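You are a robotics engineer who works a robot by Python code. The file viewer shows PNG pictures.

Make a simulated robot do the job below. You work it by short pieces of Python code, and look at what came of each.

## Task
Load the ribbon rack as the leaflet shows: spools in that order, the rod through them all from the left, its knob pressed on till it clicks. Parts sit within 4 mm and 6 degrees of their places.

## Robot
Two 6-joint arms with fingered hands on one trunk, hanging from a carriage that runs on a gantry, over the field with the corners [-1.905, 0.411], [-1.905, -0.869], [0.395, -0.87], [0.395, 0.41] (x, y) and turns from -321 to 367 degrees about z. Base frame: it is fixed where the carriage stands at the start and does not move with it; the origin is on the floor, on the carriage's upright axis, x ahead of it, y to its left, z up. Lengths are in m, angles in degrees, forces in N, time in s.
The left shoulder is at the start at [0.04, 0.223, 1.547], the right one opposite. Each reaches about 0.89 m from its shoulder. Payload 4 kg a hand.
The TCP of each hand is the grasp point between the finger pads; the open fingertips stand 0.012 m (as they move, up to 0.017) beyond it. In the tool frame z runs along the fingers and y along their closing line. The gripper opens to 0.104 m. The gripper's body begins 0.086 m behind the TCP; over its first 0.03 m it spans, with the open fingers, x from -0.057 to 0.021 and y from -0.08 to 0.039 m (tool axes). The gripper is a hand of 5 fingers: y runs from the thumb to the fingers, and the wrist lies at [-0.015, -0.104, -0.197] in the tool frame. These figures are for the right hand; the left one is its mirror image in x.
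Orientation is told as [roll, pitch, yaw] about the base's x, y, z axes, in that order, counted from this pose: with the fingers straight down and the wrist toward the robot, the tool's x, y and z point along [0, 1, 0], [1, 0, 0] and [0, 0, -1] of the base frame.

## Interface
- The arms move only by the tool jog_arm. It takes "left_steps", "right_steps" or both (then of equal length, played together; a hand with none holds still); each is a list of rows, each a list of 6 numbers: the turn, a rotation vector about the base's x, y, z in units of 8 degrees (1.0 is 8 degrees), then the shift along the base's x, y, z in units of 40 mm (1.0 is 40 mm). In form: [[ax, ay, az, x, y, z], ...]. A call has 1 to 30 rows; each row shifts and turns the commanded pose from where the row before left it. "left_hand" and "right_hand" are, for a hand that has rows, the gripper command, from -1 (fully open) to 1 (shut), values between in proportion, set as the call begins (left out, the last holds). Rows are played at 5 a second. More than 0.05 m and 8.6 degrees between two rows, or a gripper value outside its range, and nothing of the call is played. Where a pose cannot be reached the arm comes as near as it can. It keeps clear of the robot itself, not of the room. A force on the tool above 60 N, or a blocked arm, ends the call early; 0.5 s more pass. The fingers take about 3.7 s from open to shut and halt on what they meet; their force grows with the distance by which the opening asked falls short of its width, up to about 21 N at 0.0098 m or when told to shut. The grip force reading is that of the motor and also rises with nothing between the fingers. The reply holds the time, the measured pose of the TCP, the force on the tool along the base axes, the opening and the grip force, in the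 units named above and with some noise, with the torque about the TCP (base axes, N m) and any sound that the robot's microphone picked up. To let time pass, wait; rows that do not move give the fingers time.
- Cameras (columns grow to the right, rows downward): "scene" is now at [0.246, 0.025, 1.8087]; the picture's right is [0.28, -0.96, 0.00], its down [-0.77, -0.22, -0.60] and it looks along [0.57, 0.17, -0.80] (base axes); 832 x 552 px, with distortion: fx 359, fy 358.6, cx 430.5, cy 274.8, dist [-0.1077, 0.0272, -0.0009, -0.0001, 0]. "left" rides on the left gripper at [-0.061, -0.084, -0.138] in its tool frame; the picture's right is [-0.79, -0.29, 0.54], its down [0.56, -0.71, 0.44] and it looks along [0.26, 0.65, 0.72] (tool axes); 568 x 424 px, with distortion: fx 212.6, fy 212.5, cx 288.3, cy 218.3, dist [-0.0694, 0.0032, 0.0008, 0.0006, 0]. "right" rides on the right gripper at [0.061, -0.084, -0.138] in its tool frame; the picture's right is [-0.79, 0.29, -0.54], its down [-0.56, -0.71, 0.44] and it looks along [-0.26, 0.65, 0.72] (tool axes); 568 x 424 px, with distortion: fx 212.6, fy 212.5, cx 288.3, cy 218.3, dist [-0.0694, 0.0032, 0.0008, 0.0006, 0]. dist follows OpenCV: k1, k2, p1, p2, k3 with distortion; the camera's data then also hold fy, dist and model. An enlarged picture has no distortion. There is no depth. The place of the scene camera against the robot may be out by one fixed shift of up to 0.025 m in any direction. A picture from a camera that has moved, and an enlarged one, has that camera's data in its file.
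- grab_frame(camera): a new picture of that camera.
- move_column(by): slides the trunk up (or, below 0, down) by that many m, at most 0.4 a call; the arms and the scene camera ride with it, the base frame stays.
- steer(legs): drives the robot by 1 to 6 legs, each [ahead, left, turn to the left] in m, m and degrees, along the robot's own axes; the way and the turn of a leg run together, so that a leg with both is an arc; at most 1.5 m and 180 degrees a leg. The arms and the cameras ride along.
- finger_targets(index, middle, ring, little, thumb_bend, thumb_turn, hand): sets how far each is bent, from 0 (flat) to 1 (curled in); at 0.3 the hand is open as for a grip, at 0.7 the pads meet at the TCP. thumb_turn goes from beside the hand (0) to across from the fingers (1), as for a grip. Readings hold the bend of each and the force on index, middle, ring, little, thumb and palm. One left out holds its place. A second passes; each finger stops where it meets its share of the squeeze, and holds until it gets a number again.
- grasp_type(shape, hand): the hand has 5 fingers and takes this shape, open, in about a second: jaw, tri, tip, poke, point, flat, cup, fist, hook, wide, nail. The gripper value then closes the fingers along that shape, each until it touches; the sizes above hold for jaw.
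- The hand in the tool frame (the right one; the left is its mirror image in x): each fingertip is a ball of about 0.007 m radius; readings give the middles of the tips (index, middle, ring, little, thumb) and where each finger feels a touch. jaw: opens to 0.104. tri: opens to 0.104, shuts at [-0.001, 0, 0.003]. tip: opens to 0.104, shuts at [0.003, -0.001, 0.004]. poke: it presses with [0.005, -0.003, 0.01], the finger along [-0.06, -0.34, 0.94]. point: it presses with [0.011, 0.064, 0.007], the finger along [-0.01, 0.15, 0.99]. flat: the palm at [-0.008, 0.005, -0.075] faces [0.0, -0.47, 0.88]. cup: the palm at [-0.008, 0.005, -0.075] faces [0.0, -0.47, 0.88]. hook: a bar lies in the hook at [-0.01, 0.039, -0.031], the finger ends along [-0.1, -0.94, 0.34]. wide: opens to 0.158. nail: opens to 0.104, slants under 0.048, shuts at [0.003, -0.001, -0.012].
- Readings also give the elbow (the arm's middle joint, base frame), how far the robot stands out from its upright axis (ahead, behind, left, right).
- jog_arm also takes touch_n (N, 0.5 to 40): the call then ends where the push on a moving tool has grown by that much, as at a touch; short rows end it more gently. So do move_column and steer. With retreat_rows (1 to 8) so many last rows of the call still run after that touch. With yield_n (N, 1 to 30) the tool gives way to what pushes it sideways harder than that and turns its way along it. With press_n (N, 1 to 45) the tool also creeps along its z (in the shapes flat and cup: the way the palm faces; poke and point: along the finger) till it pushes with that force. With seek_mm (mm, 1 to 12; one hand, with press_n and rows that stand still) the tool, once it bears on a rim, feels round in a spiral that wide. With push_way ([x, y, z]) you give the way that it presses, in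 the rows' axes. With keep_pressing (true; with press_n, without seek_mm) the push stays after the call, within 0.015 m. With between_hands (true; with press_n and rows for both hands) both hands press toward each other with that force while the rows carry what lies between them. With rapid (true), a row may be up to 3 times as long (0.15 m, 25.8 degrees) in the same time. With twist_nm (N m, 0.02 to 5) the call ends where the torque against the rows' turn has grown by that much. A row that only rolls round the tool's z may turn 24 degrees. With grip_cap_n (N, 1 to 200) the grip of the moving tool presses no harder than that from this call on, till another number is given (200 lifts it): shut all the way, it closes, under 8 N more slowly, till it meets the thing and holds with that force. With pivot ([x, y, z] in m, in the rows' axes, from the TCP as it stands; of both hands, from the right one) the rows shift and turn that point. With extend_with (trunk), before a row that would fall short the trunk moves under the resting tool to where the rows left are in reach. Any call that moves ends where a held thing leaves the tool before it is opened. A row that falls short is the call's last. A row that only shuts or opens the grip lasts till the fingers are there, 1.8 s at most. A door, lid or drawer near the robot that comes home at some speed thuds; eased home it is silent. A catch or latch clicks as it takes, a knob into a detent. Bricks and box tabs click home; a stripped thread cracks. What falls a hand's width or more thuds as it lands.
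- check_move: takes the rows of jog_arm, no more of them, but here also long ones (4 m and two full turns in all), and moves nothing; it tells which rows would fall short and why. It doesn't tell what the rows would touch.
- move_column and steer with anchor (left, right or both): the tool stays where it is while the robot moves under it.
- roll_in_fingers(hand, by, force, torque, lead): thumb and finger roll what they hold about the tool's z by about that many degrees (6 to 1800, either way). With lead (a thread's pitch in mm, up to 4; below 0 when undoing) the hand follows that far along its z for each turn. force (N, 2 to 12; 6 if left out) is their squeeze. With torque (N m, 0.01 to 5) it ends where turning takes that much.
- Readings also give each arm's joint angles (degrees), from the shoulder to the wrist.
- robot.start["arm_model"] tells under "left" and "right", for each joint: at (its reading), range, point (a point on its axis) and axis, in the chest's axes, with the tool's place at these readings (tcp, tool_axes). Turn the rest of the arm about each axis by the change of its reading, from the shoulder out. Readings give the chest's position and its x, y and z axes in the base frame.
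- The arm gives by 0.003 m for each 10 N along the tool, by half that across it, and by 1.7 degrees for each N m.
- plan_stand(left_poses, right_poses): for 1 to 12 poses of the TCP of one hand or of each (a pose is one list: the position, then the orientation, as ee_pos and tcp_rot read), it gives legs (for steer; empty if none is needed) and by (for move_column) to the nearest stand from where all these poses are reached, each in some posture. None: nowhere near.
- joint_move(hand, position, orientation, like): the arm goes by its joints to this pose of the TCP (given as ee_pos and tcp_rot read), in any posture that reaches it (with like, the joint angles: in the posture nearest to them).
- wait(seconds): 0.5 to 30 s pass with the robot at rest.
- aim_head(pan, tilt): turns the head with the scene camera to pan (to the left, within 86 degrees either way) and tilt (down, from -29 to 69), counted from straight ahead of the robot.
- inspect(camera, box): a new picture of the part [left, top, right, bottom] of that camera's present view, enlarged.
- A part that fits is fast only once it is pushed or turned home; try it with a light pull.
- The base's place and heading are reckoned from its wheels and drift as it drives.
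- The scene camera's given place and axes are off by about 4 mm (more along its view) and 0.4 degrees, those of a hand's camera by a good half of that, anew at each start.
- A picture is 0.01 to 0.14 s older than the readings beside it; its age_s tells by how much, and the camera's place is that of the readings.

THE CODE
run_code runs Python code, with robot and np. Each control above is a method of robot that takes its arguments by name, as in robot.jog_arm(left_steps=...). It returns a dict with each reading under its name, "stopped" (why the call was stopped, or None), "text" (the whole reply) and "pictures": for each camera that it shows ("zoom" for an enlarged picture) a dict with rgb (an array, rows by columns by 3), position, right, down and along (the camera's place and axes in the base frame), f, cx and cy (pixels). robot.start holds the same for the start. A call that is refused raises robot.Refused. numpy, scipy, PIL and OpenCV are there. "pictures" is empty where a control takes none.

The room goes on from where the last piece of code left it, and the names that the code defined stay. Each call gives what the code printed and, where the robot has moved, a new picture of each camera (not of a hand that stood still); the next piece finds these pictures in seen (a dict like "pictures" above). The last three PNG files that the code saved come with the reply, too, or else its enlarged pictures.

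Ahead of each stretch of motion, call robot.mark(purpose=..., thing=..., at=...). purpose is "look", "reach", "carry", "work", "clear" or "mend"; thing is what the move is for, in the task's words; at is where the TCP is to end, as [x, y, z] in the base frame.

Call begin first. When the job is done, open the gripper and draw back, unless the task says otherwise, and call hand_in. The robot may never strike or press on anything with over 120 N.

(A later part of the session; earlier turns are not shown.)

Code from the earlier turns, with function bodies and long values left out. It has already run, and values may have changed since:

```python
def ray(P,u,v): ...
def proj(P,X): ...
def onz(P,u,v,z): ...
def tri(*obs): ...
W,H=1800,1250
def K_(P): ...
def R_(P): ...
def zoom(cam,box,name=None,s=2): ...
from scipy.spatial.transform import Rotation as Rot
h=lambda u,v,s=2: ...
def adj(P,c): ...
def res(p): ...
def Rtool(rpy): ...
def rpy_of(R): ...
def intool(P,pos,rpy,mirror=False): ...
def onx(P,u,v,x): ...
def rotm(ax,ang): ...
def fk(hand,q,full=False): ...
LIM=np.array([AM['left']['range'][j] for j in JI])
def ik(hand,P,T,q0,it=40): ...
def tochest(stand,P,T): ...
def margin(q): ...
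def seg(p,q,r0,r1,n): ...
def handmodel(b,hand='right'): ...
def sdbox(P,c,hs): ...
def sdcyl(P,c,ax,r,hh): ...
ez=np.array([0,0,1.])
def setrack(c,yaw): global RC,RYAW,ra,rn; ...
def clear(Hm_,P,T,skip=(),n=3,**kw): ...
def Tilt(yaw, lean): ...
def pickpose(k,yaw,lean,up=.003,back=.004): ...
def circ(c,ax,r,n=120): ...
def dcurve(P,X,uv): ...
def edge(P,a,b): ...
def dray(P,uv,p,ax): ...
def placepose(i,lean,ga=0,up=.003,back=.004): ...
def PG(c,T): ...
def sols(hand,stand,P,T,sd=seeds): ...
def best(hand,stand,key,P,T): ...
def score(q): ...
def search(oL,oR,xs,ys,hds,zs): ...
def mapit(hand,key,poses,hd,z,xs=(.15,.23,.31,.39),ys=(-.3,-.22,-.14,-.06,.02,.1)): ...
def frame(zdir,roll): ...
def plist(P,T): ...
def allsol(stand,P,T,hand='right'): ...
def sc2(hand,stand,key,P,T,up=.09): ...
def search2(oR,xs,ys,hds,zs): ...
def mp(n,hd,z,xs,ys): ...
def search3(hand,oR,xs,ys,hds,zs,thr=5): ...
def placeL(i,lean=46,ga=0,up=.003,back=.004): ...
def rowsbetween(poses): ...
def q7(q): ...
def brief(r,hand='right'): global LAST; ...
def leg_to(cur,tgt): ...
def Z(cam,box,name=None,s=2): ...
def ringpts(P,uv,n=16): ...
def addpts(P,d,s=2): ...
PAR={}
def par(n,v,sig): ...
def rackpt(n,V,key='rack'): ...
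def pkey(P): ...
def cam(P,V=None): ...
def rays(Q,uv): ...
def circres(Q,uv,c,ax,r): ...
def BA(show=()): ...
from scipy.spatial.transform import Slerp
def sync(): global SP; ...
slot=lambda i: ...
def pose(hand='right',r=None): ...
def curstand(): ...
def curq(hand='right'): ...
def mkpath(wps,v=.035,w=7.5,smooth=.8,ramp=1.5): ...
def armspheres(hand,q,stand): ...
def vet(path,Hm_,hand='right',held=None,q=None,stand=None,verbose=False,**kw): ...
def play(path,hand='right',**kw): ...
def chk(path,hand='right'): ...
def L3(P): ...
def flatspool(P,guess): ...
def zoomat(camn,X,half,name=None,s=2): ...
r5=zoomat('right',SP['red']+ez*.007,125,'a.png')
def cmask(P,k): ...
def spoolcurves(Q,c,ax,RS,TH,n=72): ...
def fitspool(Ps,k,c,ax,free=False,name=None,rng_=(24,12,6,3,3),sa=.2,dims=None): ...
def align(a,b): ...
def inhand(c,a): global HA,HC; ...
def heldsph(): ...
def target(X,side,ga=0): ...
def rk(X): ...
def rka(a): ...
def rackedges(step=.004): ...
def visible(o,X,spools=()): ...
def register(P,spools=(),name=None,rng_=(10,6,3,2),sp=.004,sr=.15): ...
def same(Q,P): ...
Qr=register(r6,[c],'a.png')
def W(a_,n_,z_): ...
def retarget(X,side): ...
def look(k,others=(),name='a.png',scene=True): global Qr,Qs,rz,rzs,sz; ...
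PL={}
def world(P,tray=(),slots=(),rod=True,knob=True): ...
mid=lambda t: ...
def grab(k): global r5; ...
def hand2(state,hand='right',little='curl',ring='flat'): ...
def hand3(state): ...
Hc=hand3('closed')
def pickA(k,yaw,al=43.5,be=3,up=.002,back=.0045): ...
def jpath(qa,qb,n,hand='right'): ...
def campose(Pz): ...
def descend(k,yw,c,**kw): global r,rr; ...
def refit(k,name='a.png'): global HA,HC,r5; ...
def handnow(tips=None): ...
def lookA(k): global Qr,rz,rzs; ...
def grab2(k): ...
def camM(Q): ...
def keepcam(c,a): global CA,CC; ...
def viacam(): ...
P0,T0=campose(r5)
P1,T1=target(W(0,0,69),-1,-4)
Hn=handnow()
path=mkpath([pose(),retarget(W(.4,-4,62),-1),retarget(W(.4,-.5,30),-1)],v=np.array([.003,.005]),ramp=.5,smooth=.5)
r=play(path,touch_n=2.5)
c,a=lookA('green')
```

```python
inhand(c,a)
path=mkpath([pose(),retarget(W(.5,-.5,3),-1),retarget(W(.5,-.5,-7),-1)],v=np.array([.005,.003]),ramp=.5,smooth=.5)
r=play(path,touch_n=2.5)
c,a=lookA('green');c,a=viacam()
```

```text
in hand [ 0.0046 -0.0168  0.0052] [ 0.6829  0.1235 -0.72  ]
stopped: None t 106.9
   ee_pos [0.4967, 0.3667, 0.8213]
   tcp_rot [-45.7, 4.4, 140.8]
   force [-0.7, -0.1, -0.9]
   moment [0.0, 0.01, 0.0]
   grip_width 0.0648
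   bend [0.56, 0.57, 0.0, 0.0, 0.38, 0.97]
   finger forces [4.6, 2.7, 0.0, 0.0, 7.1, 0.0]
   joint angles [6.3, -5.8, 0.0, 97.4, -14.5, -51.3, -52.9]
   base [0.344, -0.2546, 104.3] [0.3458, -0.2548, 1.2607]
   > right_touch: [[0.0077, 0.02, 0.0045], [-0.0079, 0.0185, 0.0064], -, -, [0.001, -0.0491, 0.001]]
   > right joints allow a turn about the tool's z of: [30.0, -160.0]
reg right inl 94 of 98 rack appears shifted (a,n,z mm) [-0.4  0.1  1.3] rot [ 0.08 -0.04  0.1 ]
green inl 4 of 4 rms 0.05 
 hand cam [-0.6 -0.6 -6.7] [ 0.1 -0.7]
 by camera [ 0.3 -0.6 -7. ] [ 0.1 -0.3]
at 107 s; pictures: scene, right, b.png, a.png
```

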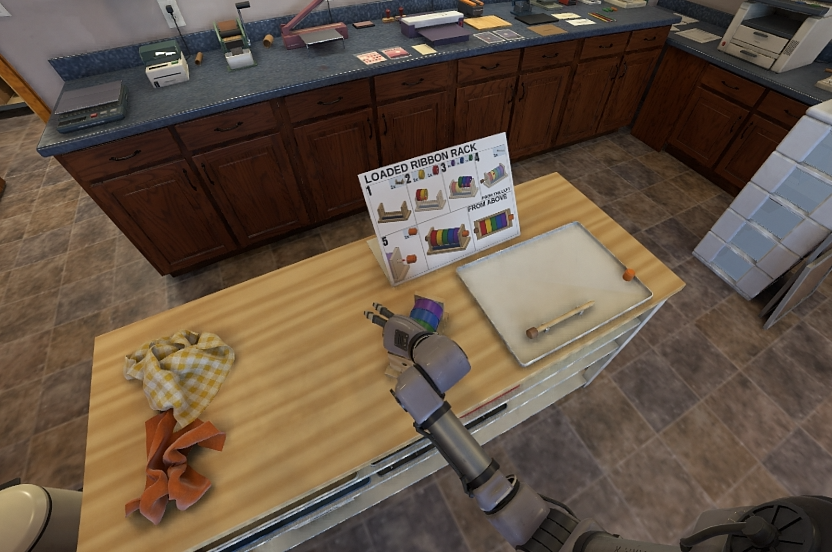

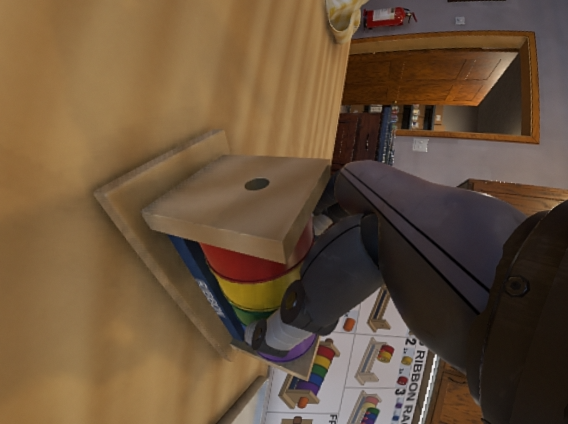

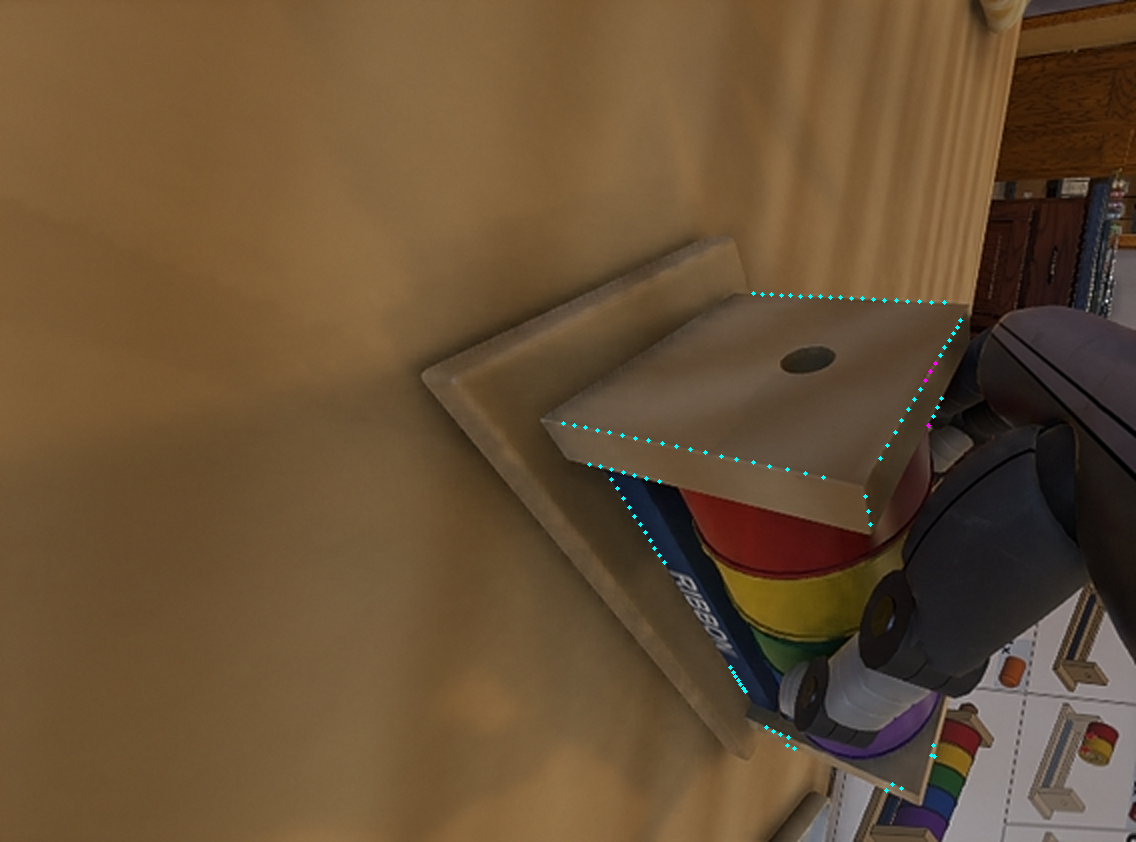

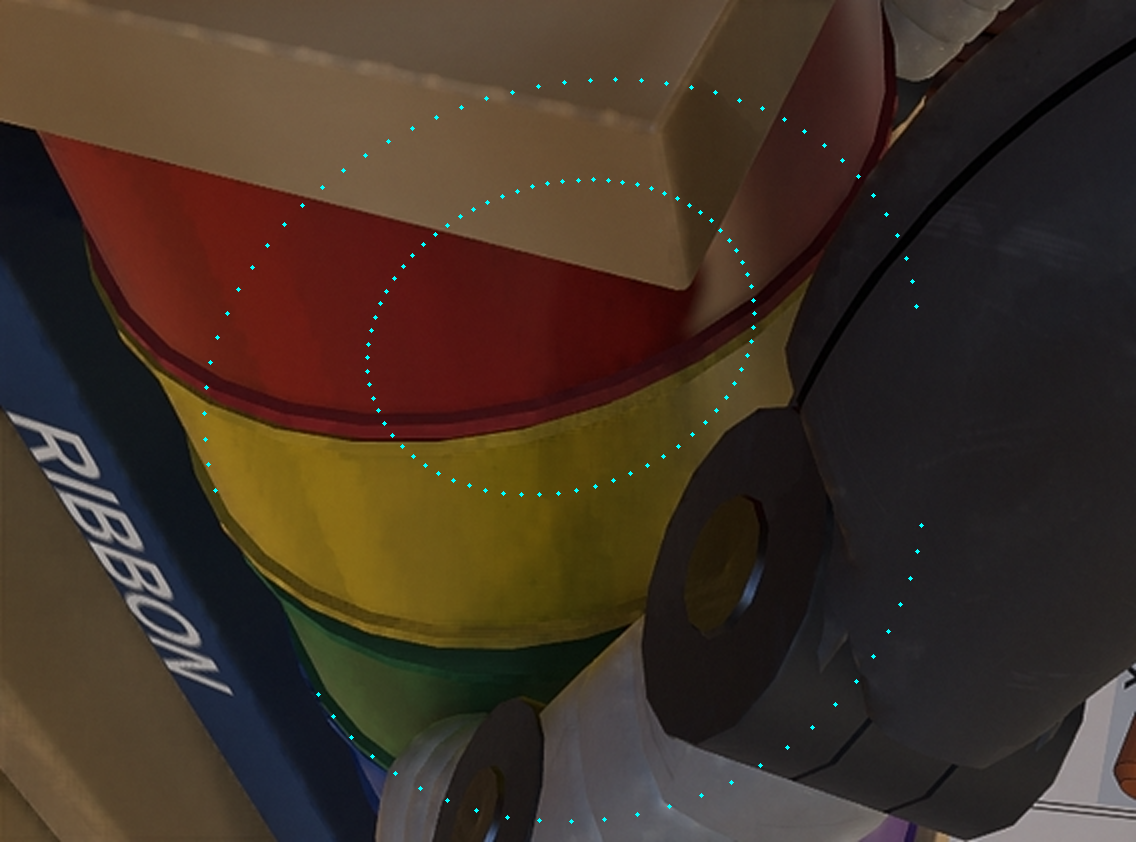

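```python
P0,T0=pose('right')
Pend=P0+ez*0.075-rn*0.012
robot.mark(purpose='clear',thing='green spool',at=Pend.tolist())
r=robot.finger_targets(hand='right',index=.35,middle=.35,thumb_bend=.3); brief(r,'right')
PL['green']=W(.3,0,-8.3)
print(r['right_fingertips'])
```

```text
stopped: None t 108.2
   ee_pos [0.4967, 0.3667, 0.8215]
   tcp_rot [-45.7, 4.4, 140.8]
   force [0.1, 0.3, -0.1]
   moment [0.0, 0.0, -0.02]
   grip_width 0.0974
   bend [0.36, 0.35, 0.0, 0.0, 0.14, 0.98]
   finger forces [0.1, 0.1, 0.1, 0.0, 0.0, 0.1]
   joint angles [6.3, -5.8, 0.0, 97.4, -14.5, -51.3, -52.9]
   base [0.344, -0.2546, 104.3] [0.3458, -0.2548, 1.2607]
   > left_mean force: [0.06, -0.02, -0.13]
   > right_mean force: [0.26, 0.09, -0.1]
[[0.0107, 0.0519, 0.0039], [-0.0099, 0.052, 0.0035], [-0.0346, 0.098, -0.0244], [-0.0591, 0.075, -0.0359], [-0.001, -0.0599, 0.0008]]
at 108 s; pictures: scene, right
```

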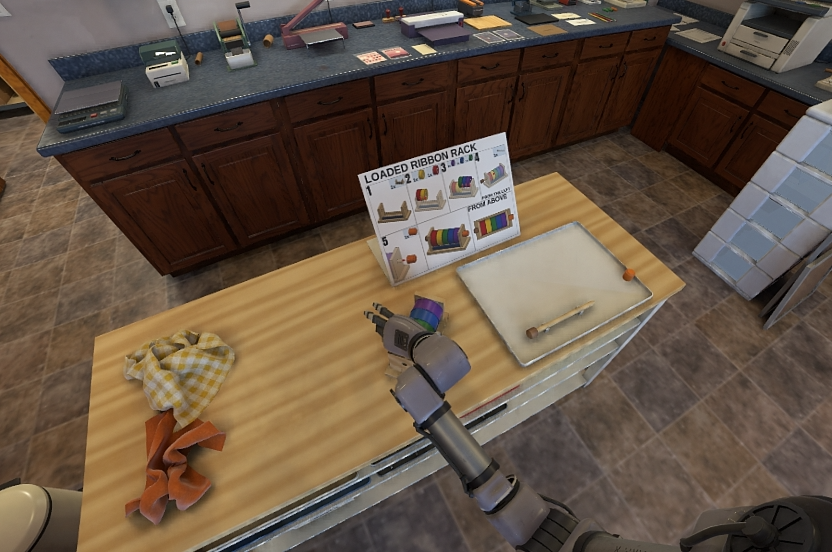

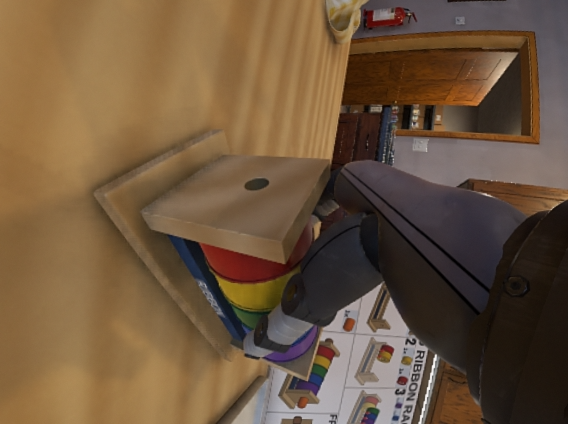

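```python
print(curstand(), LIM)
st=curstand()
print(best('right',st,'t',np.array([0.763,0.2485,0.78]),Tilt(89,0)))
print(np.round(Tilt(90,0),2)); print(np.round(Tilt(90,30),2))
import dis
dis.dis(score)
dis.dis(best)
```

```text
(0.3458, -0.2548, np.float64(104.37114828488349), 1.2607) [[ -66.  170.]
 [ -23.  147.]
 [   2.  144.]
 [-164.  164.]
 [-115.  115.]
 [-172.  172.]]
[-27.4887  54.1687 104.5937  23.8275 -40.7701  42.6687]
[[-1.  0.  0.]
 [ 0.  1.  0.]
 [ 0.  0. -1.]]
[[-0.87  0.    0.5 ]
 [ 0.    1.   -0.  ]
 [-0.5   0.   -0.87]]
 10           RESUME                   0
              LOAD_GLOBAL              1 (min + NULL)
              LOAD_GLOBAL              3 (margin + NULL)
              LOAD_FAST                0 (q)
              CALL                     1
              LOAD_FAST                0 (q)
              LOAD_CONST               1 (4)
              BINARY_SUBSCR
              UNARY_NEGATIVE
              LOAD_CONST               2 (5)
              BINARY_OP               10 (-)
              LOAD_FAST                0 (q)
              LOAD_CONST               3 (2)
              BINARY_SUBSCR
              LOAD_CONST               4 (20)
              BINARY_OP               10 (-)
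              CALL                     3
              RETURN_VALUE
  3           RESUME                   0

  4           LOAD_GLOBAL              1 (tochest + NULL)
              LOAD_FAST_LOAD_FAST     19 (stand, P)
              LOAD_FAST                4 (T)
              CALL                     3
              UNPACK_SEQUENCE          2
              STORE_FAST_STORE_FAST   86 (p, t)

  5           LOAD_FAST                2 (key)
              LOAD_GLOBAL              2 (warm)
              CONTAINS_OP              0
              POP_JUMP_IF_FALSE       10 (to L1)
              LOAD_GLOBAL              2 (warm)
              LOAD_FAST                2 (key)
              BINARY_SUBSCR
              BUILD_LIST               1
              JUMP_FORWARD             1 (to L2)
      L1:     BUILD_LIST               0
      L2:     BUILD_LIST               0
              LOAD_CONST               1 ((10, 20, 80, 0, -40, 0))
              LIST_EXTEND              1
              BUILD_LIST               0
              LOAD_CONST               2 ((0, 30, 70, 0, -40, 110))
              LIST_EXTEND              1
              BUILD_LIST               0
              LOAD_CONST               3 ((10, 10, 90, 50, -80, -20))
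              LIST_EXTEND              1
              BUILD_LIST               0
              LOAD_CONST               4 ((10, 10, 90, -50, -80, 20))
              LIST_EXTEND              1
              BUILD_LIST               4
              BINARY_OP                0 (+)
              STORE_FAST               7 (sd)

  6           LOAD_FAST                7 (sd)
              GET_ITER
      L3:     FOR_ITER                68 (to L7)
              STORE_FAST               8 (s_)

  7           LOAD_GLOBAL              5 (ik + NULL)
              LOAD_FAST_LOAD_FAST      5 (hand, p)
              LOAD_FAST_LOAD_FAST    104 (t, s_)
              LOAD_CONST               5 (25)
              CALL                     5
              UNPACK_SEQUENCE          2
              STORE_FAST_STORE_FAST  154 (q, e)

  8           LOAD_FAST               10 (e)
              LOAD_CONST               6 (0.0005)
              COMPARE_OP              18 (bool(<))
              POP_JUMP_IF_TRUE         2 (to L4)
              JUMP_BACKWARD           26 (to L3)
      L4:     LOAD_FAST                9 (q)
              LOAD_CONST               7 (4)
              BINARY_SUBSCR
              LOAD_CONST               8 (0)
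              COMPARE_OP              18 (bool(<))
              POP_JUMP_IF_TRUE         2 (to L5)
              JUMP_BACKWARD           37 (to L3)
      L5:     LOAD_GLOBAL              7 (abs + NULL)
              LOAD_FAST                9 (q)
              LOAD_CONST               9 (3)
              BINARY_SUBSCR
              CALL                     1
              LOAD_CONST              10 (120)
              COMPARE_OP              18 (bool(<))
              POP_JUMP_IF_TRUE         2 (to L6)
              JUMP_BACKWARD           57 (to L3)
      L6:     LOAD_FAST                9 (q)
              LOAD_GLOBAL              2 (warm)
              LOAD_FAST                2 (key)
              STORE_SUBSCR
              LOAD_FAST                9 (q)
              SWAP                     2
              POP_TOP
              RETURN_VALUE

  6   L7:     END_FOR
              POP_TOP

  9           RETURN_CONST             0 (None)
at 108 s; pictures: none, as the robot has not moved
```

```python
import time, itertools
ex=np.array([1.,0,0]); ey=np.array([0,1.,0])
def TI(lean,roll): return rotm(ra,roll)@Tilt(RYAW+90,lean)
def TP(lean,roll=0): return rotm(ex,roll)@Tilt(89.1,lean)
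def sc(hand,st,key,P,T):
    q=best(hand,st,key,np.array(P),T)
    return -99 if q is None else score(q)
t0=time.time()
for hand in ['right','left']:
  for nm,st in [('now',(0.3458,-0.2548,104.4,1.26)),('now+',(0.3458,-0.2548,104.4,1.36)),('now++',(0.3458,-0.2548,104.4,1.45)),('C',(0.385,-0.04,83,1.31)),('C+',(0.385,-0.04,83,1.45)),('D',(0.39,-0.15,60,1.38)),('E',(0.39,-0.2,80,1.38))]:
    out=[]
    for lean in (0,15,30,45):
      for roll in (-60,-40,-20,0,20,40):
        s=min(sc(hand,st,(hand,a),RC+ra*a,TI(lean,roll)) for a in (-0.295,-0.2,-0.1))
        out.append((round(s),lean,roll))
    print(hand,nm,sorted(out)[::-1][:5])
print(time.time()-t0)
```

```text
right now [(-99, 45, 40), (-99, 45, 20), (-99, 45, 0), (-99, 45, -20), (-99, 45, -40)]
right now+ [(10, 0, 40), (3, 15, 40), (-99, 45, 40), (-99, 45, 20), (-99, 45, 0)]
right now++ [(18, 0, 40), (5, 0, 20), (-99, 45, 40), (-99, 45, 20), (-99, 45, 0)]
right C [(-99, 45, 40), (-99, 45, 20), (-99, 45, 0), (-99, 45, -20), (-99, 45, -40)]
right C+ [(2, 0, 40), (1, 15, 40), (-99, 45, 40), (-99, 45, 20), (-99, 45, 0)]
right D [(-99, 45, 40), (-99, 45, 20), (-99, 45, 0), (-99, 45, -20), (-99, 45, -40)]
right E [(-99, 45, 40), (-99, 45, 20), (-99, 45, 0), (-99, 45, -20), (-99, 45, -40)]
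left now [(-99, 45, 40), (-99, 45, 20), (-99, 45, 0), (-99, 45, -20), (-99, 45, -40)]
left now+ [(-99, 45, 40), (-99, 45, 20), (-99, 45, 0), (-99, 45, -20), (-99, 45, -40)]
left now++ [(-99, 45, 40), (-99, 45, 20), (-99, 45, 0), (-99, 45, -20), (-99, 45, -40)]
left C [(-99, 45, 40), (-99, 45, 20), (-99, 45, 0), (-99, 45, -20), (-99, 45, -40)]
left C+ [(1, 45, -60), (1, 30, -60), (1, 15, -60), (0, 0, -60), (-99, 45, 40)]
left D [(25, 15, -60), (23, 30, -60), (18, 45, -60), (15, 0, -60), (14, 15, -40)]
left E [(10, 30, -60), (10, 15, -60), (9, 45, -60), (7, 0, -60), (1, 30, -40)]
20.541553735733032
at 108 s; pictures: none, as the robot has not moved
```

```python
for z in (1.36,1.40,1.44,1.48,1.52):
    st=(0.3458,-0.2548,104.4,z)
    print(z,'pick',[[round(sc('right',st,'pk',[0.763,0.2485,zz],TP(0,ro))) for zz in (0.78,0.86)] for ro in (0,10)],
      'ins',{ro:[round(sc('right',st,('right',a),RC+ra*a,TI(0,ro))) for a in (-0.30,-0.2,-0.1)] for ro in (10,20,30,40)})
st=(0.3458,-0.2548,104.4,1.46)
for a in (-0.30,-0.25,-0.2,-0.15,-0.1): print(a,np.round(best('right',st,('right',a),RC+ra*a,TI(0,30))))
print(np.round(best('right',st,'pk',np.array([0.763,0.2485,0.78]),TP(0,0))))
print(LAST['trunk travel left (down, up)'])
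```

```text
1.36 pick [[31, 36], [16, 22]] ins {10: [-99, 11, 27], 20: [-99, 15, 30], 30: [2, 19, 30], 40: [9, 24, 24]}
1.4 pick [[27, 34], [11, 20]] ins {10: [-99, 13, 27], 20: [1, 16, 30], 30: [6, 20, 28], 40: [13, 24, 26]}
1.44 pick [[21, 31], [6, 16]] ins {10: [0, 14, 27], 20: [4, 18, 30], 30: [9, 22, 26], 40: [16, 25, 30]}
1.48 pick [[16, 26], [3, 11]] ins {10: [3, 15, 27], 20: [7, 19, 28], 30: [13, 22, 27], 40: [19, 29, -99]}
1.52 pick [[10, 21], [-99, 7]] ins {10: [6, 17, 27], 20: [10, 21, 25], 30: [16, 24, 13], 40: [-99, -99, -99]}
-0.3 [-15. -12.  85.  64. -27. -87.]
-0.25 [-11.  -6.  84.  67. -27. -83.]
-0.2 [ -7.  -0.  81.  72. -28. -82.]
-0.15 [ -3.   6.  76.  79. -29. -84.]
-0.1 [  2.  11.  69.  87. -31. -88.]
[ -4.  27.  61.  30. -24.   2.]
[-0.434, 0.366]
at 108 s; pictures: none, as the robot has not moved
```

```python
r=robot.grab_frame(camera='right'); brief(r,'right'); print(r['right_fingertips'])
print(PAR)
P0,T0=pose('right')
H=handnow()
for dz in (0,0.01,0.02,0.04,0.08,0.15): print(dz,clear(H,P0+ez*dz,T0))
print(Hc[0].shape if isinstance(Hc,tuple) else type(Hc))
```

```text
Traceback (most recent call last):
  File "code85", line 1, in <module>
    r=robot.grab_frame(camera='right'); brief(r,'right'); print(r['right_fingertips'])
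                                        ~~~~~^^^^^^^^^^^
  File "code29", line 10, in brief
    print('stopped:',r['stopped'],'t',r['time'])
                                      ~^^^^^^^^
KeyError: 'time'
at 108 s; pictures: none, as the robot has not moved
```

```python
print(LAST.keys(), LAST['text'][:500])
print(PAR)
Z('right',[180,230,340,400],'a.png')
```

```text
dict_keys(['stopped', 'text', 'taken', 'pictures']) taken
{'sshift': [array([-0.    , -0.005 ,  0.0098]), array([0., 0., 0.]), array([0.012, 0.012, 0.012])], 'scene': [array([-0.0078, -0.0021,  0.0063,  0.0072, -0.0002, -0.0046]), array([0., 0., 0., 0., 0., 0.]), array([0.002 , 0.002 , 0.004 , 0.0044, 0.0044, 0.0044])], 'left': [array([ 0.0003, -0.0009, -0.0014, -0.005 ,  0.002 , -0.0014]), array([0., 0., 0., 0., 0., 0.]), array([0.0013, 0.0013, 0.002 , 0.0026, 0.0026, 0.0026])], 'right': [array([ 0.0002, -0.0001, -0.0007,  0.0011,  0.0012,  0.0001]), array([0., 0., 0., 0., 0., 0.]), array([0.0013, 0.0013, 0.002 , 0.0026, 0.0026, 0.0026])], 'st0': [array([ 0.0001, -0.0012, -0.0005]), array([0., 0., 0.]), array([0.02, 0.02, 0.03])], 'red': [array([0.9738, 0.436 ]), array([0.9704, 0.436 ]), array([1., 1.])], 'yellow': [array([0.7539, 0.4672]), array([0.7525, 0.468 ]), array([1., 1.])], 'purple': [array([0.837 , 0.3249]), array([0.8349, 0.326 ]), array([1., 1.])], 'blue': [array([0.8761, 0.4624]), array([0.8738, 0.4627]), array([1., 1.])], 'green': [array([1.0301, 0.3161]), array([1.0259, 0.3165]), array([1., 1.])], 'ztop': [array([0.7928]), array([0.795]), array([1.])], 'rring': [array([0.0191]), array([0.019]), array([1.])], 'rack': [array([ 0.5103,  0.3566,  0.8221, 43.6013]), array([ 0.51  ,  0.3588,  0.8234, 43.8   ]), array([  1.,   1.,   1., 100.])], 'dim': [array([ 0.0727,  0.0116,  0.0358,  0.0292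, -0.0482,  0.0202,  0.0299, -0.0366]), array([ 0.0725,  0.012 ,  0.036 ,  0.028 , -0.049 ,  0.02  ,  0.03  , -0.0355]), array([1., 1., 1., 1., 1., 1., 1., 1.])], 'tip': [array([0.9628, 0.2453, 0.7781]), array([0.9589, 0.2467, 0.7807]), array([1., 1., 1.])], 'head': [array([0.7507, 0.2485, 0.7805]), array([0.7501, 0.2505, 0.7813]), array([1., 1., 1.])], 'knobtop': [array([1.1159, 0.2673, 0.7908]), array([1.11  , 0.2677, 0.7938]), array([1., 1., 1.])], 'posescene[0.25 0.02 1.81]': [array([-0.0002,  0.0003,  0.    ,  0.0011,  0.001 ,  0.0004]), array([0., 0., 0., 0., 0., 0.]), array([0.0006, 0.0006, 0.0006, 0.0012, 0.0012, 0.0012])], 'poseleft[0.27 0.34 1.25]': [array([ 0.    , -0.0002,  0.0001, -0.0003,  0.0008,  0.0005]), array([0., 0., 0., 0., 0., 0.]), array([0.0006, 0.0006, 0.0006, 0.0012, 0.0012, 0.0012])], 'poseright[0.54 0.09 1.12]': [array([ 0.0005, -0.0001, -0.0003, -0.0007,  0.0003, -0.0006]), array([0., 0., 0., 0., 0., 0.]), array([0.0006, 0.0006, 0.0006, 0.0012, 0.0012, 0.0012])], 'posescene[ 0.35 -0.02  1.81]': [array([-0.0001,  0.0002,  0.    , -0.0008, -0.0009, -0.0003]), array([0., 0., 0., 0., 0., 0.]), array([0.0006, 0.0006, 0.0006, 0.0012, 0.0012, 0.0012])], 'poseright[0.78 0.35 1.24]': [array([-0.0001, -0.    ,  0.0007,  0.0002, -0.0006,  0.0004]), array([0., 0., 0., 0., 0., 0.]), array([0.0006, 0.0006, 0.0006, 0.0012, 0.0012, 0.0012])], 'posescene[ 0.35 -0.02  1.49]': [array([ 0.0003,  0.0004, -0.0001, -0.0011, -0.0011,  0.0001]), array([0., 0., 0., 0., 0., 0.]), array([0.0006, 0.0006, 0.0006, 0.0012, 0.0012, 0.0012])], 'poseright[0.78 0.35 0.92]': [array([-0.0002, -0.0006, -0.0004, -0.0004,  0.0013,  0.0004]), array([0., 0., 0., 0., 0., 0.]), array([0.0006, 0.0006, 0.0006, 0.0012, 0.0012, 0.0012])]}
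Traceback (most recent call last):
  File "code86", line 3, in <module>
    Z('right',[180,230,340,400],'a.png')
    ~^^^^^^^^^^^^^^^^^^^^^^^^^^^^^^^^^^^
  File "code30", line 7, in Z
    z=zoom(cam,box,name,s);z['cam']=cam;z['stand']=STAND;z['hd']=np.degrees(np.arctan2(LAST['chest axes'][0][1],LAST['chest axes'][0][0]));return z
                                                                                       ~~~~^^^^^^^^^^^^^^
KeyError: 'chest axes'
at 108 s; pictures: a.png
```

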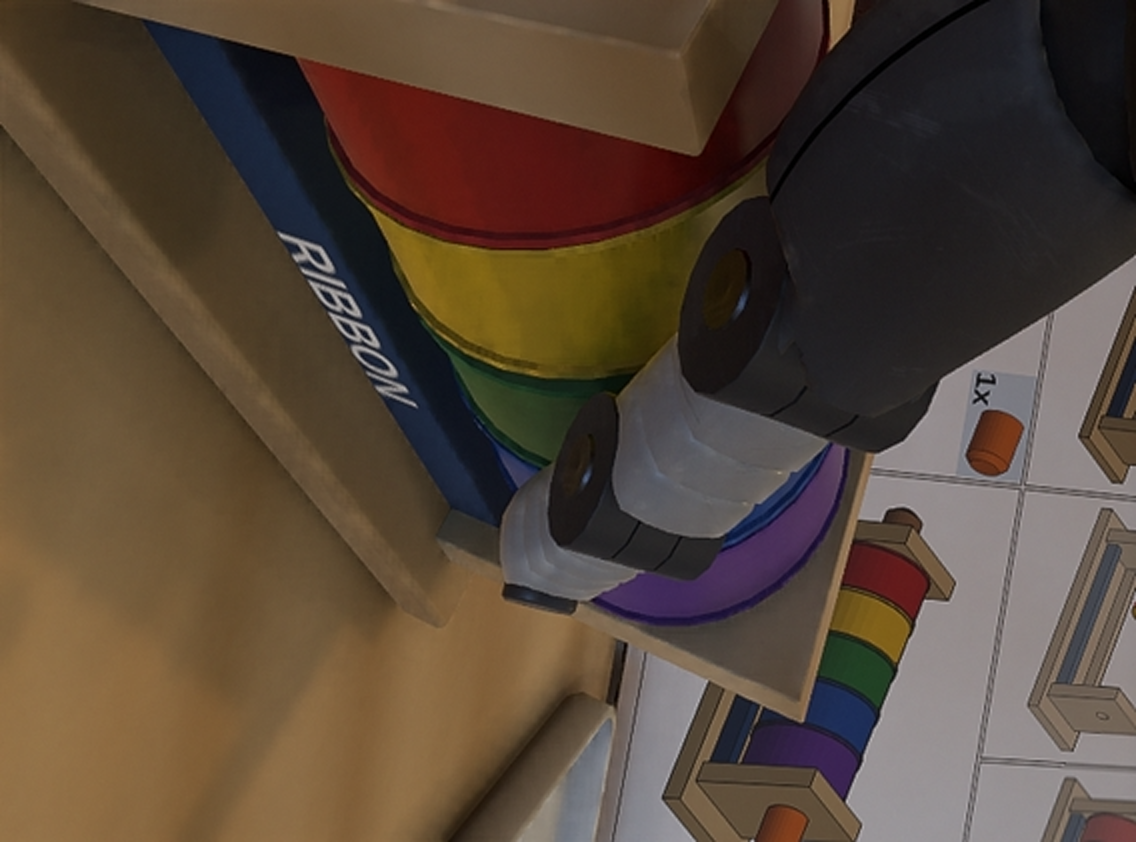

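```python
r=robot.wait(seconds=0.5); brief(r,'right'); print(r['right_fingertips'])
P0,T0=pose('right')
H=handnow()
for dz in (0,0.01,0.02,0.04,0.08,0.15): print(dz,clear(H,P0+ez*dz,T0))
```

```text
stopped: None t 108.7
   ee_pos [0.4967, 0.3667, 0.8215]
   tcp_rot [-45.7, 4.4, 140.8]
   force [-0.5, -0.5, -0.1]
   moment [0.01, -0.02, 0.01]
   grip_width 0.0971
   bend [0.35, 0.35, 0.0, 0.0, 0.33, 0.98]
   finger forces [0.0, 0.0, 0.1, 0.0, 0.0, 0.0]
   joint angles [6.3, -5.8, 0.0, 97.4, -14.5, -51.3, -52.9]
   base [0.344, -0.2546, 104.3] [0.3458, -0.2548, 1.2607]
   > left_mean force: [-0.15, 0.32, -0.15]
   > right_mean force: [0.04, 0.16, -0.08]
[[0.0107, 0.0519, 0.0039], [-0.01, 0.0534, 0.0044], [-0.0346, 0.098, -0.0244], [-0.0591, 0.075, -0.0359], [-0.001, -0.0586, 0.002]]
0 [(-0.7, 'in_green', 't2'), (1.2, 'in_yellow', 't1'), (3.8, 'in_blue', 't2')]
0.01 [(2.9, 'in_green', 't2'), (6.2, 'in_blue', 't2'), (8.0, 'in_yellow', 't1')]
0.02 [(8.0, 'in_green', 't2'), (10.4, 'in_blue', 't2'), (14.7, 'in_yellow', 't2')]
0.04 [(21.9, 'in_green', 't2'), (23.2, 'in_blue', 't2'), (28.9, 'in_yellow', 't2')]
0.08 [(56.1, 'in_green', 't2'), (56.7, 'in_blue', 't2'), (57.1, 'in_yellow', 'i2')]
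0.15 [(115.9, 'in_green', 'i2'), (115.9, 'in_yellow', 'i2'), (118.0, 'upL', 'i2')]
at 109 s; pictures: scene
```

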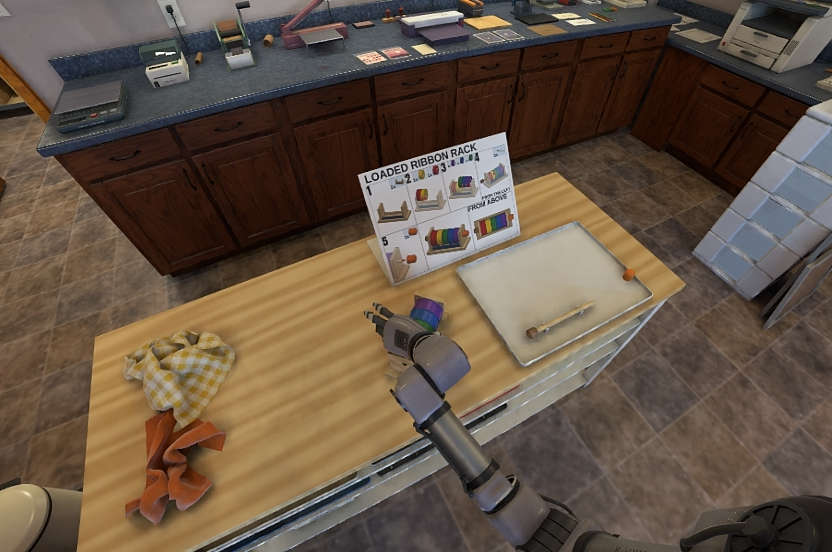

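```python
robot.mark(purpose='clear',thing='green spool',at=(P0+ez*0.16).tolist())
r=robot.move_column(by=0.16); brief(r,'right'); print(curstand())
zs=zoomat('scene',RC,40,'a.png')
zr=zoomat('scene',[0.85,0.247,0.78],50,'b.png')
```

```text
stopped: None t 111.2
   ee_pos [0.4968, 0.3663, 0.9796]
   tcp_rot [-45.7, 4.5, 140.8]
   force [-0.9, -0.1, -0.4]
   moment [-0.01, -0.01, 0.0]
   grip_width 0.097
   bend [0.35, 0.35, 0.0, 0.0, 0.33, 0.98]
   finger forces [0.1, 0.0, 0.0, 0.1, 0.0, 0.0]
   joint angles [6.3, -5.8, 0.0, 97.2, -14.6, -51.1, -52.9]
   base [0.344, -0.2546, 104.3] [0.3459, -0.2555, 1.4205]
(0.3459, -0.2555, np.float64(104.37114828488349), 1.4205)
at 111 s; pictures: scene, right, left, a.png, b.png
```

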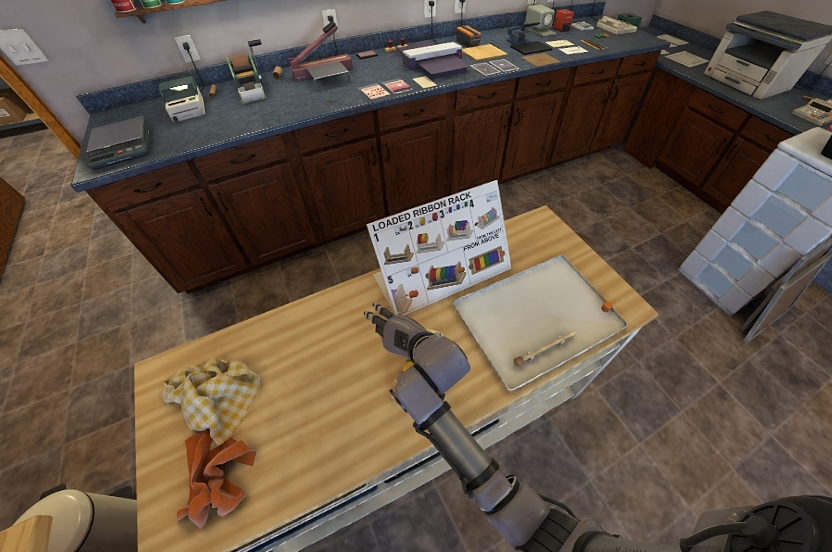

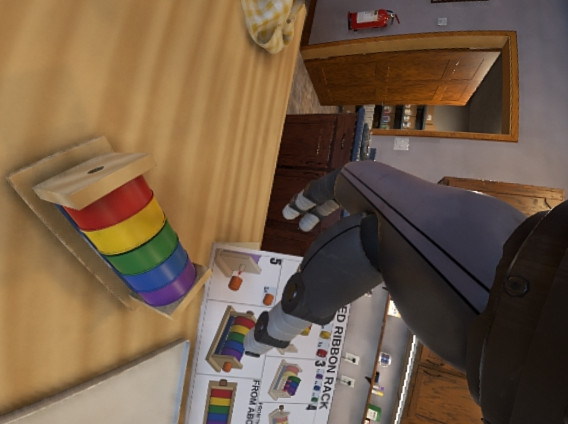

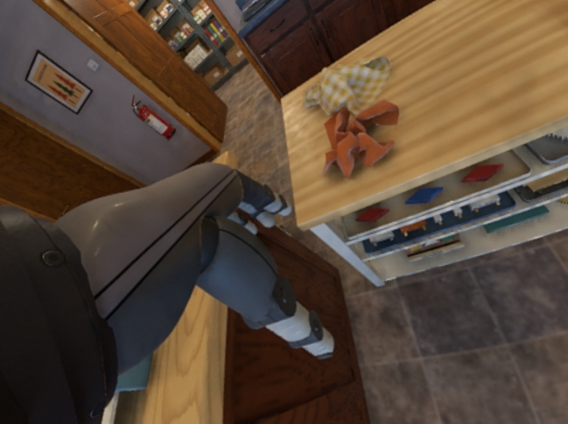

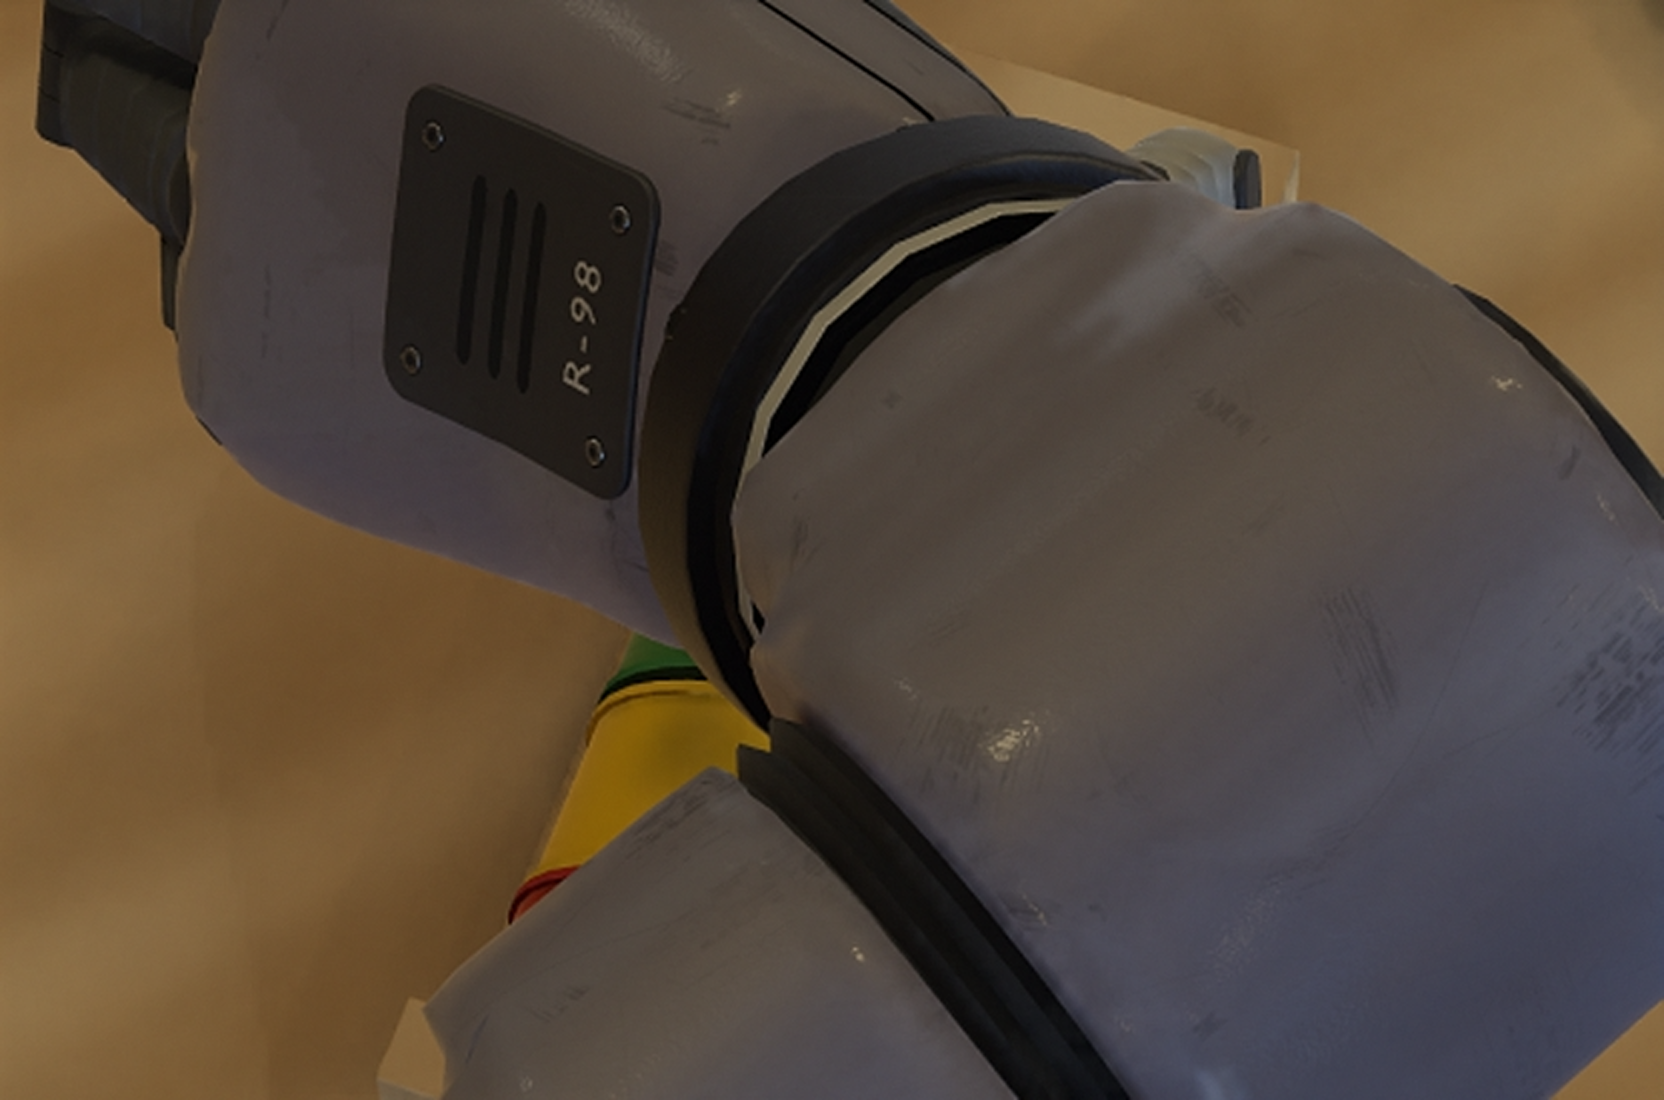

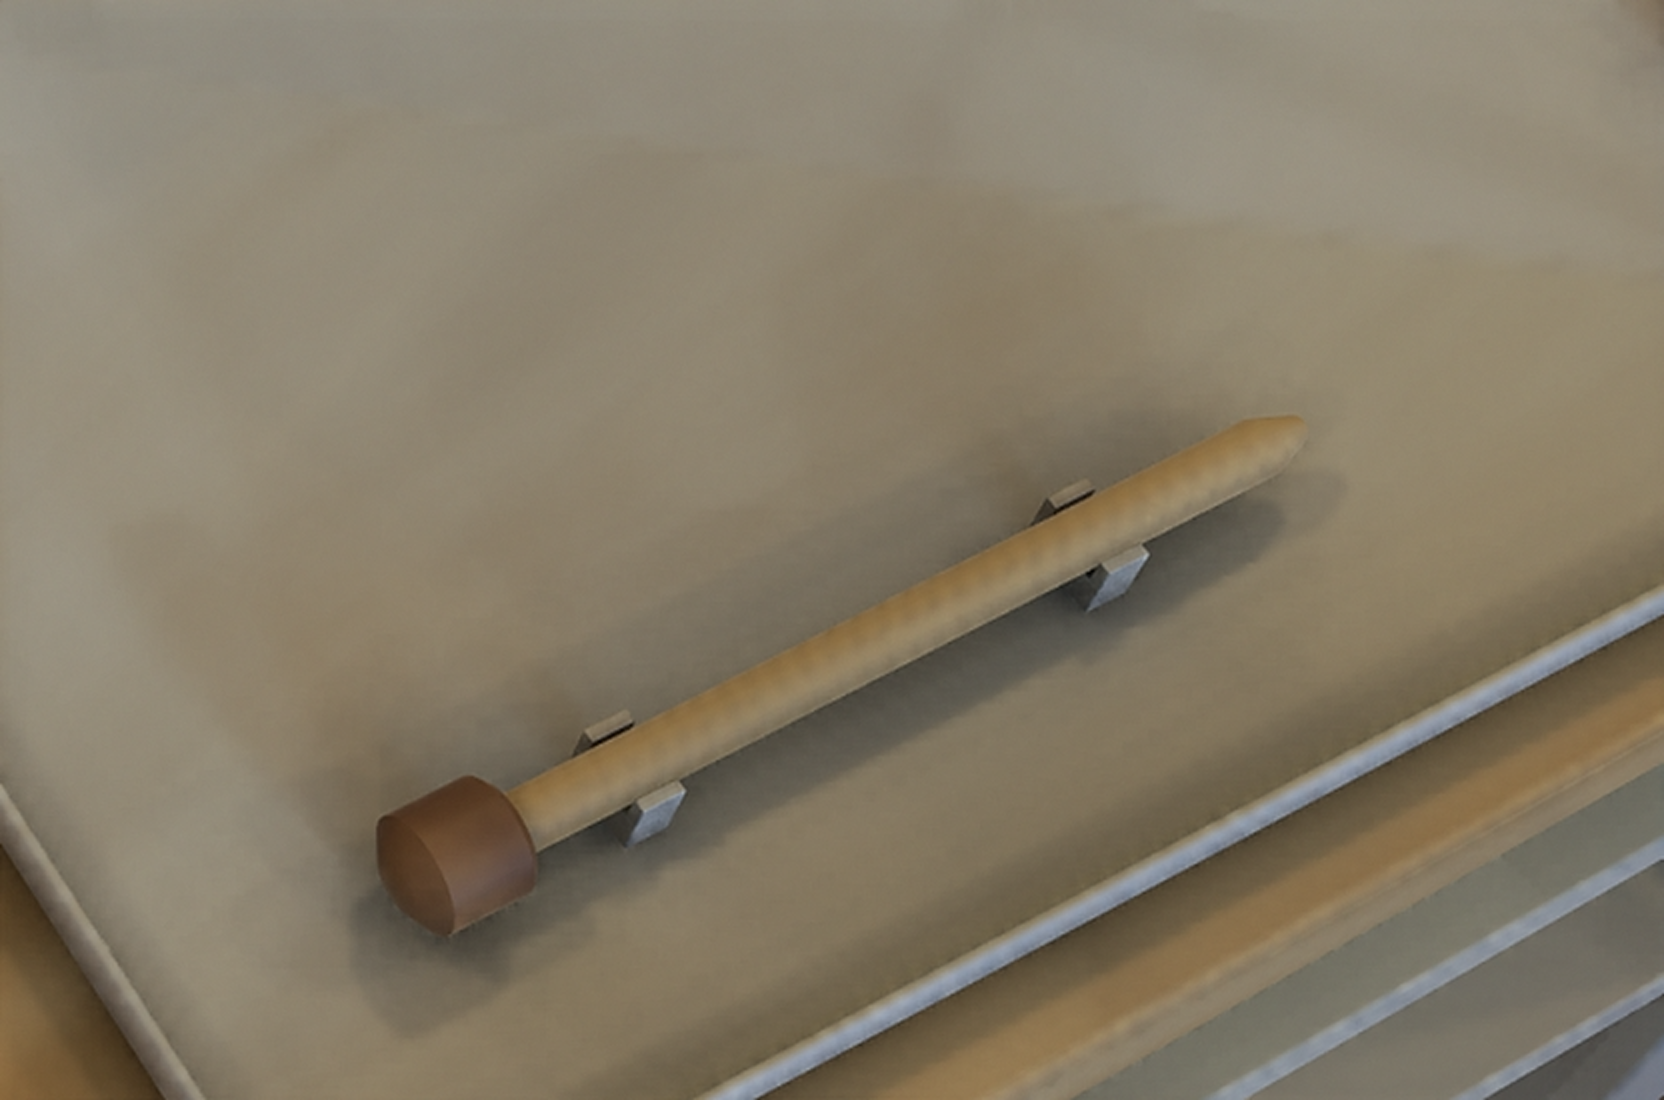

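```python
c=cam(zr)
print(onz(c,*h(414,872,2),0.780), onz(c,*h(1303,430,2),0.779))
P0,T0=pose('right')
Ppre=np.array([0.763,0.2485,0.815]); Tpre=TP(0,3)
from scipy.spatial.transform import Slerp
def slerpT(A,B,t): return Slerp([0,1],Rot.from_matrix([A,B]))(t).as_matrix()
wps=[(P0,T0),(np.array([0.66,0.29,0.93]),slerpT(T0,TP(0,15),0.6)),(np.array([0.755,0.25,0.86]),TP(0,10)),(Ppre,Tpre)]
path=mkpath(wps)
print(len(path)); vet(path,handnow(),'right'); chk(path,'right')
```

```text
[0.7497 0.2496 0.78  ] [0.9602 0.2453 0.779 ]
13
rows 12 hand [(24.3, 'rimR', 't2', 12), (33.9, 'rimR', 't2', 11), (59.2, 'rimR', 't2', 10)] arm (179.4, 'rimR', 'arm', 12)
 q end [-15.  33.  81.  21. -29.  19.] min margin 17 max q6 -25 max dq 12 ik err 0.1
every row is in reach
at 111 s; pictures: scene
```

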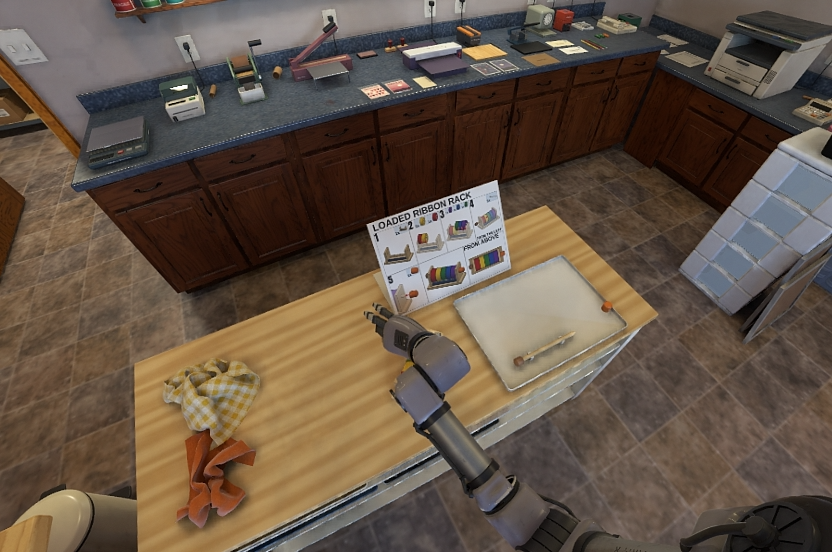

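```python
robot.mark(purpose='reach',thing='rod',at=[0.762,0.249,0.780])
r=robot.finger_targets(hand='right',index=.54,middle=.54,thumb_bend=.54); brief(r,'right'); print(r['right_fingertips'])
r=play(path,'right'); print(LAST['right_fingertips'])
z1=zoomat('right',[0.765,0.249,0.78],45,'a.png')
```

```text
stopped: None t 112.4
   ee_pos [0.4969, 0.3663, 0.9801]
   tcp_rot [-45.7, 4.4, 140.8]
   force [0.3, -0.7, 0.0]
   moment [0.0, -0.01, -0.01]
   grip_width 0.0539
   bend [0.54, 0.54, 0.0, 0.0, 0.4, 0.98]
   finger forces [0.0, 0.0, 0.1, 0.0, 0.0, 0.1]
   joint angles [6.3, -5.9, 0.0, 97.3, -14.6, -51.2, -52.9]
   base [0.344, -0.2546, 104.3] [0.346, -0.2556, 1.4205]
   > left_mean force: [0.05, 0.05, -0.19]
   > right_mean force: [0.25, -0.02, -0.09]
[[0.008, 0.0274, 0.0042], [-0.0104, 0.0279, 0.0037], [-0.0346, 0.098, -0.0244], [-0.0591, 0.075, -0.0359], [0.0017, -0.0411, 0.0044]]
stopped: None t 115.3
   ee_pos [0.7623, 0.2504, 0.8162]
   tcp_rot [-0.1, -3.2, 89.0]
   force [-0.1, 0.3, 0.3]
   moment [-0.01, -0.01, 0.04]
   grip_width 0.0417
   bend [0.54, 0.54, 0.0, 0.0, 0.57, 0.98]
   finger forces [0.0, 0.0, 0.0, 0.1, 0.1, 0.0]
   joint angles [-14.2, 32.5, 0.0, 80.6, 20.7, -28.9, 19.5]
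   base [0.344, -0.2546, 104.3] [0.3459, -0.2555, 1.4206]
   > right joints allow a turn about the tool's z of: [160.0, -90.0]
[[0.008, 0.0274, 0.0042], [-0.0104, 0.0279, 0.0037], [-0.0346, 0.098, -0.0244], [-0.0591, 0.075, -0.0359], [0.0034, -0.0291, 0.003]]
at 115 s; pictures: scene, right, a.png
```

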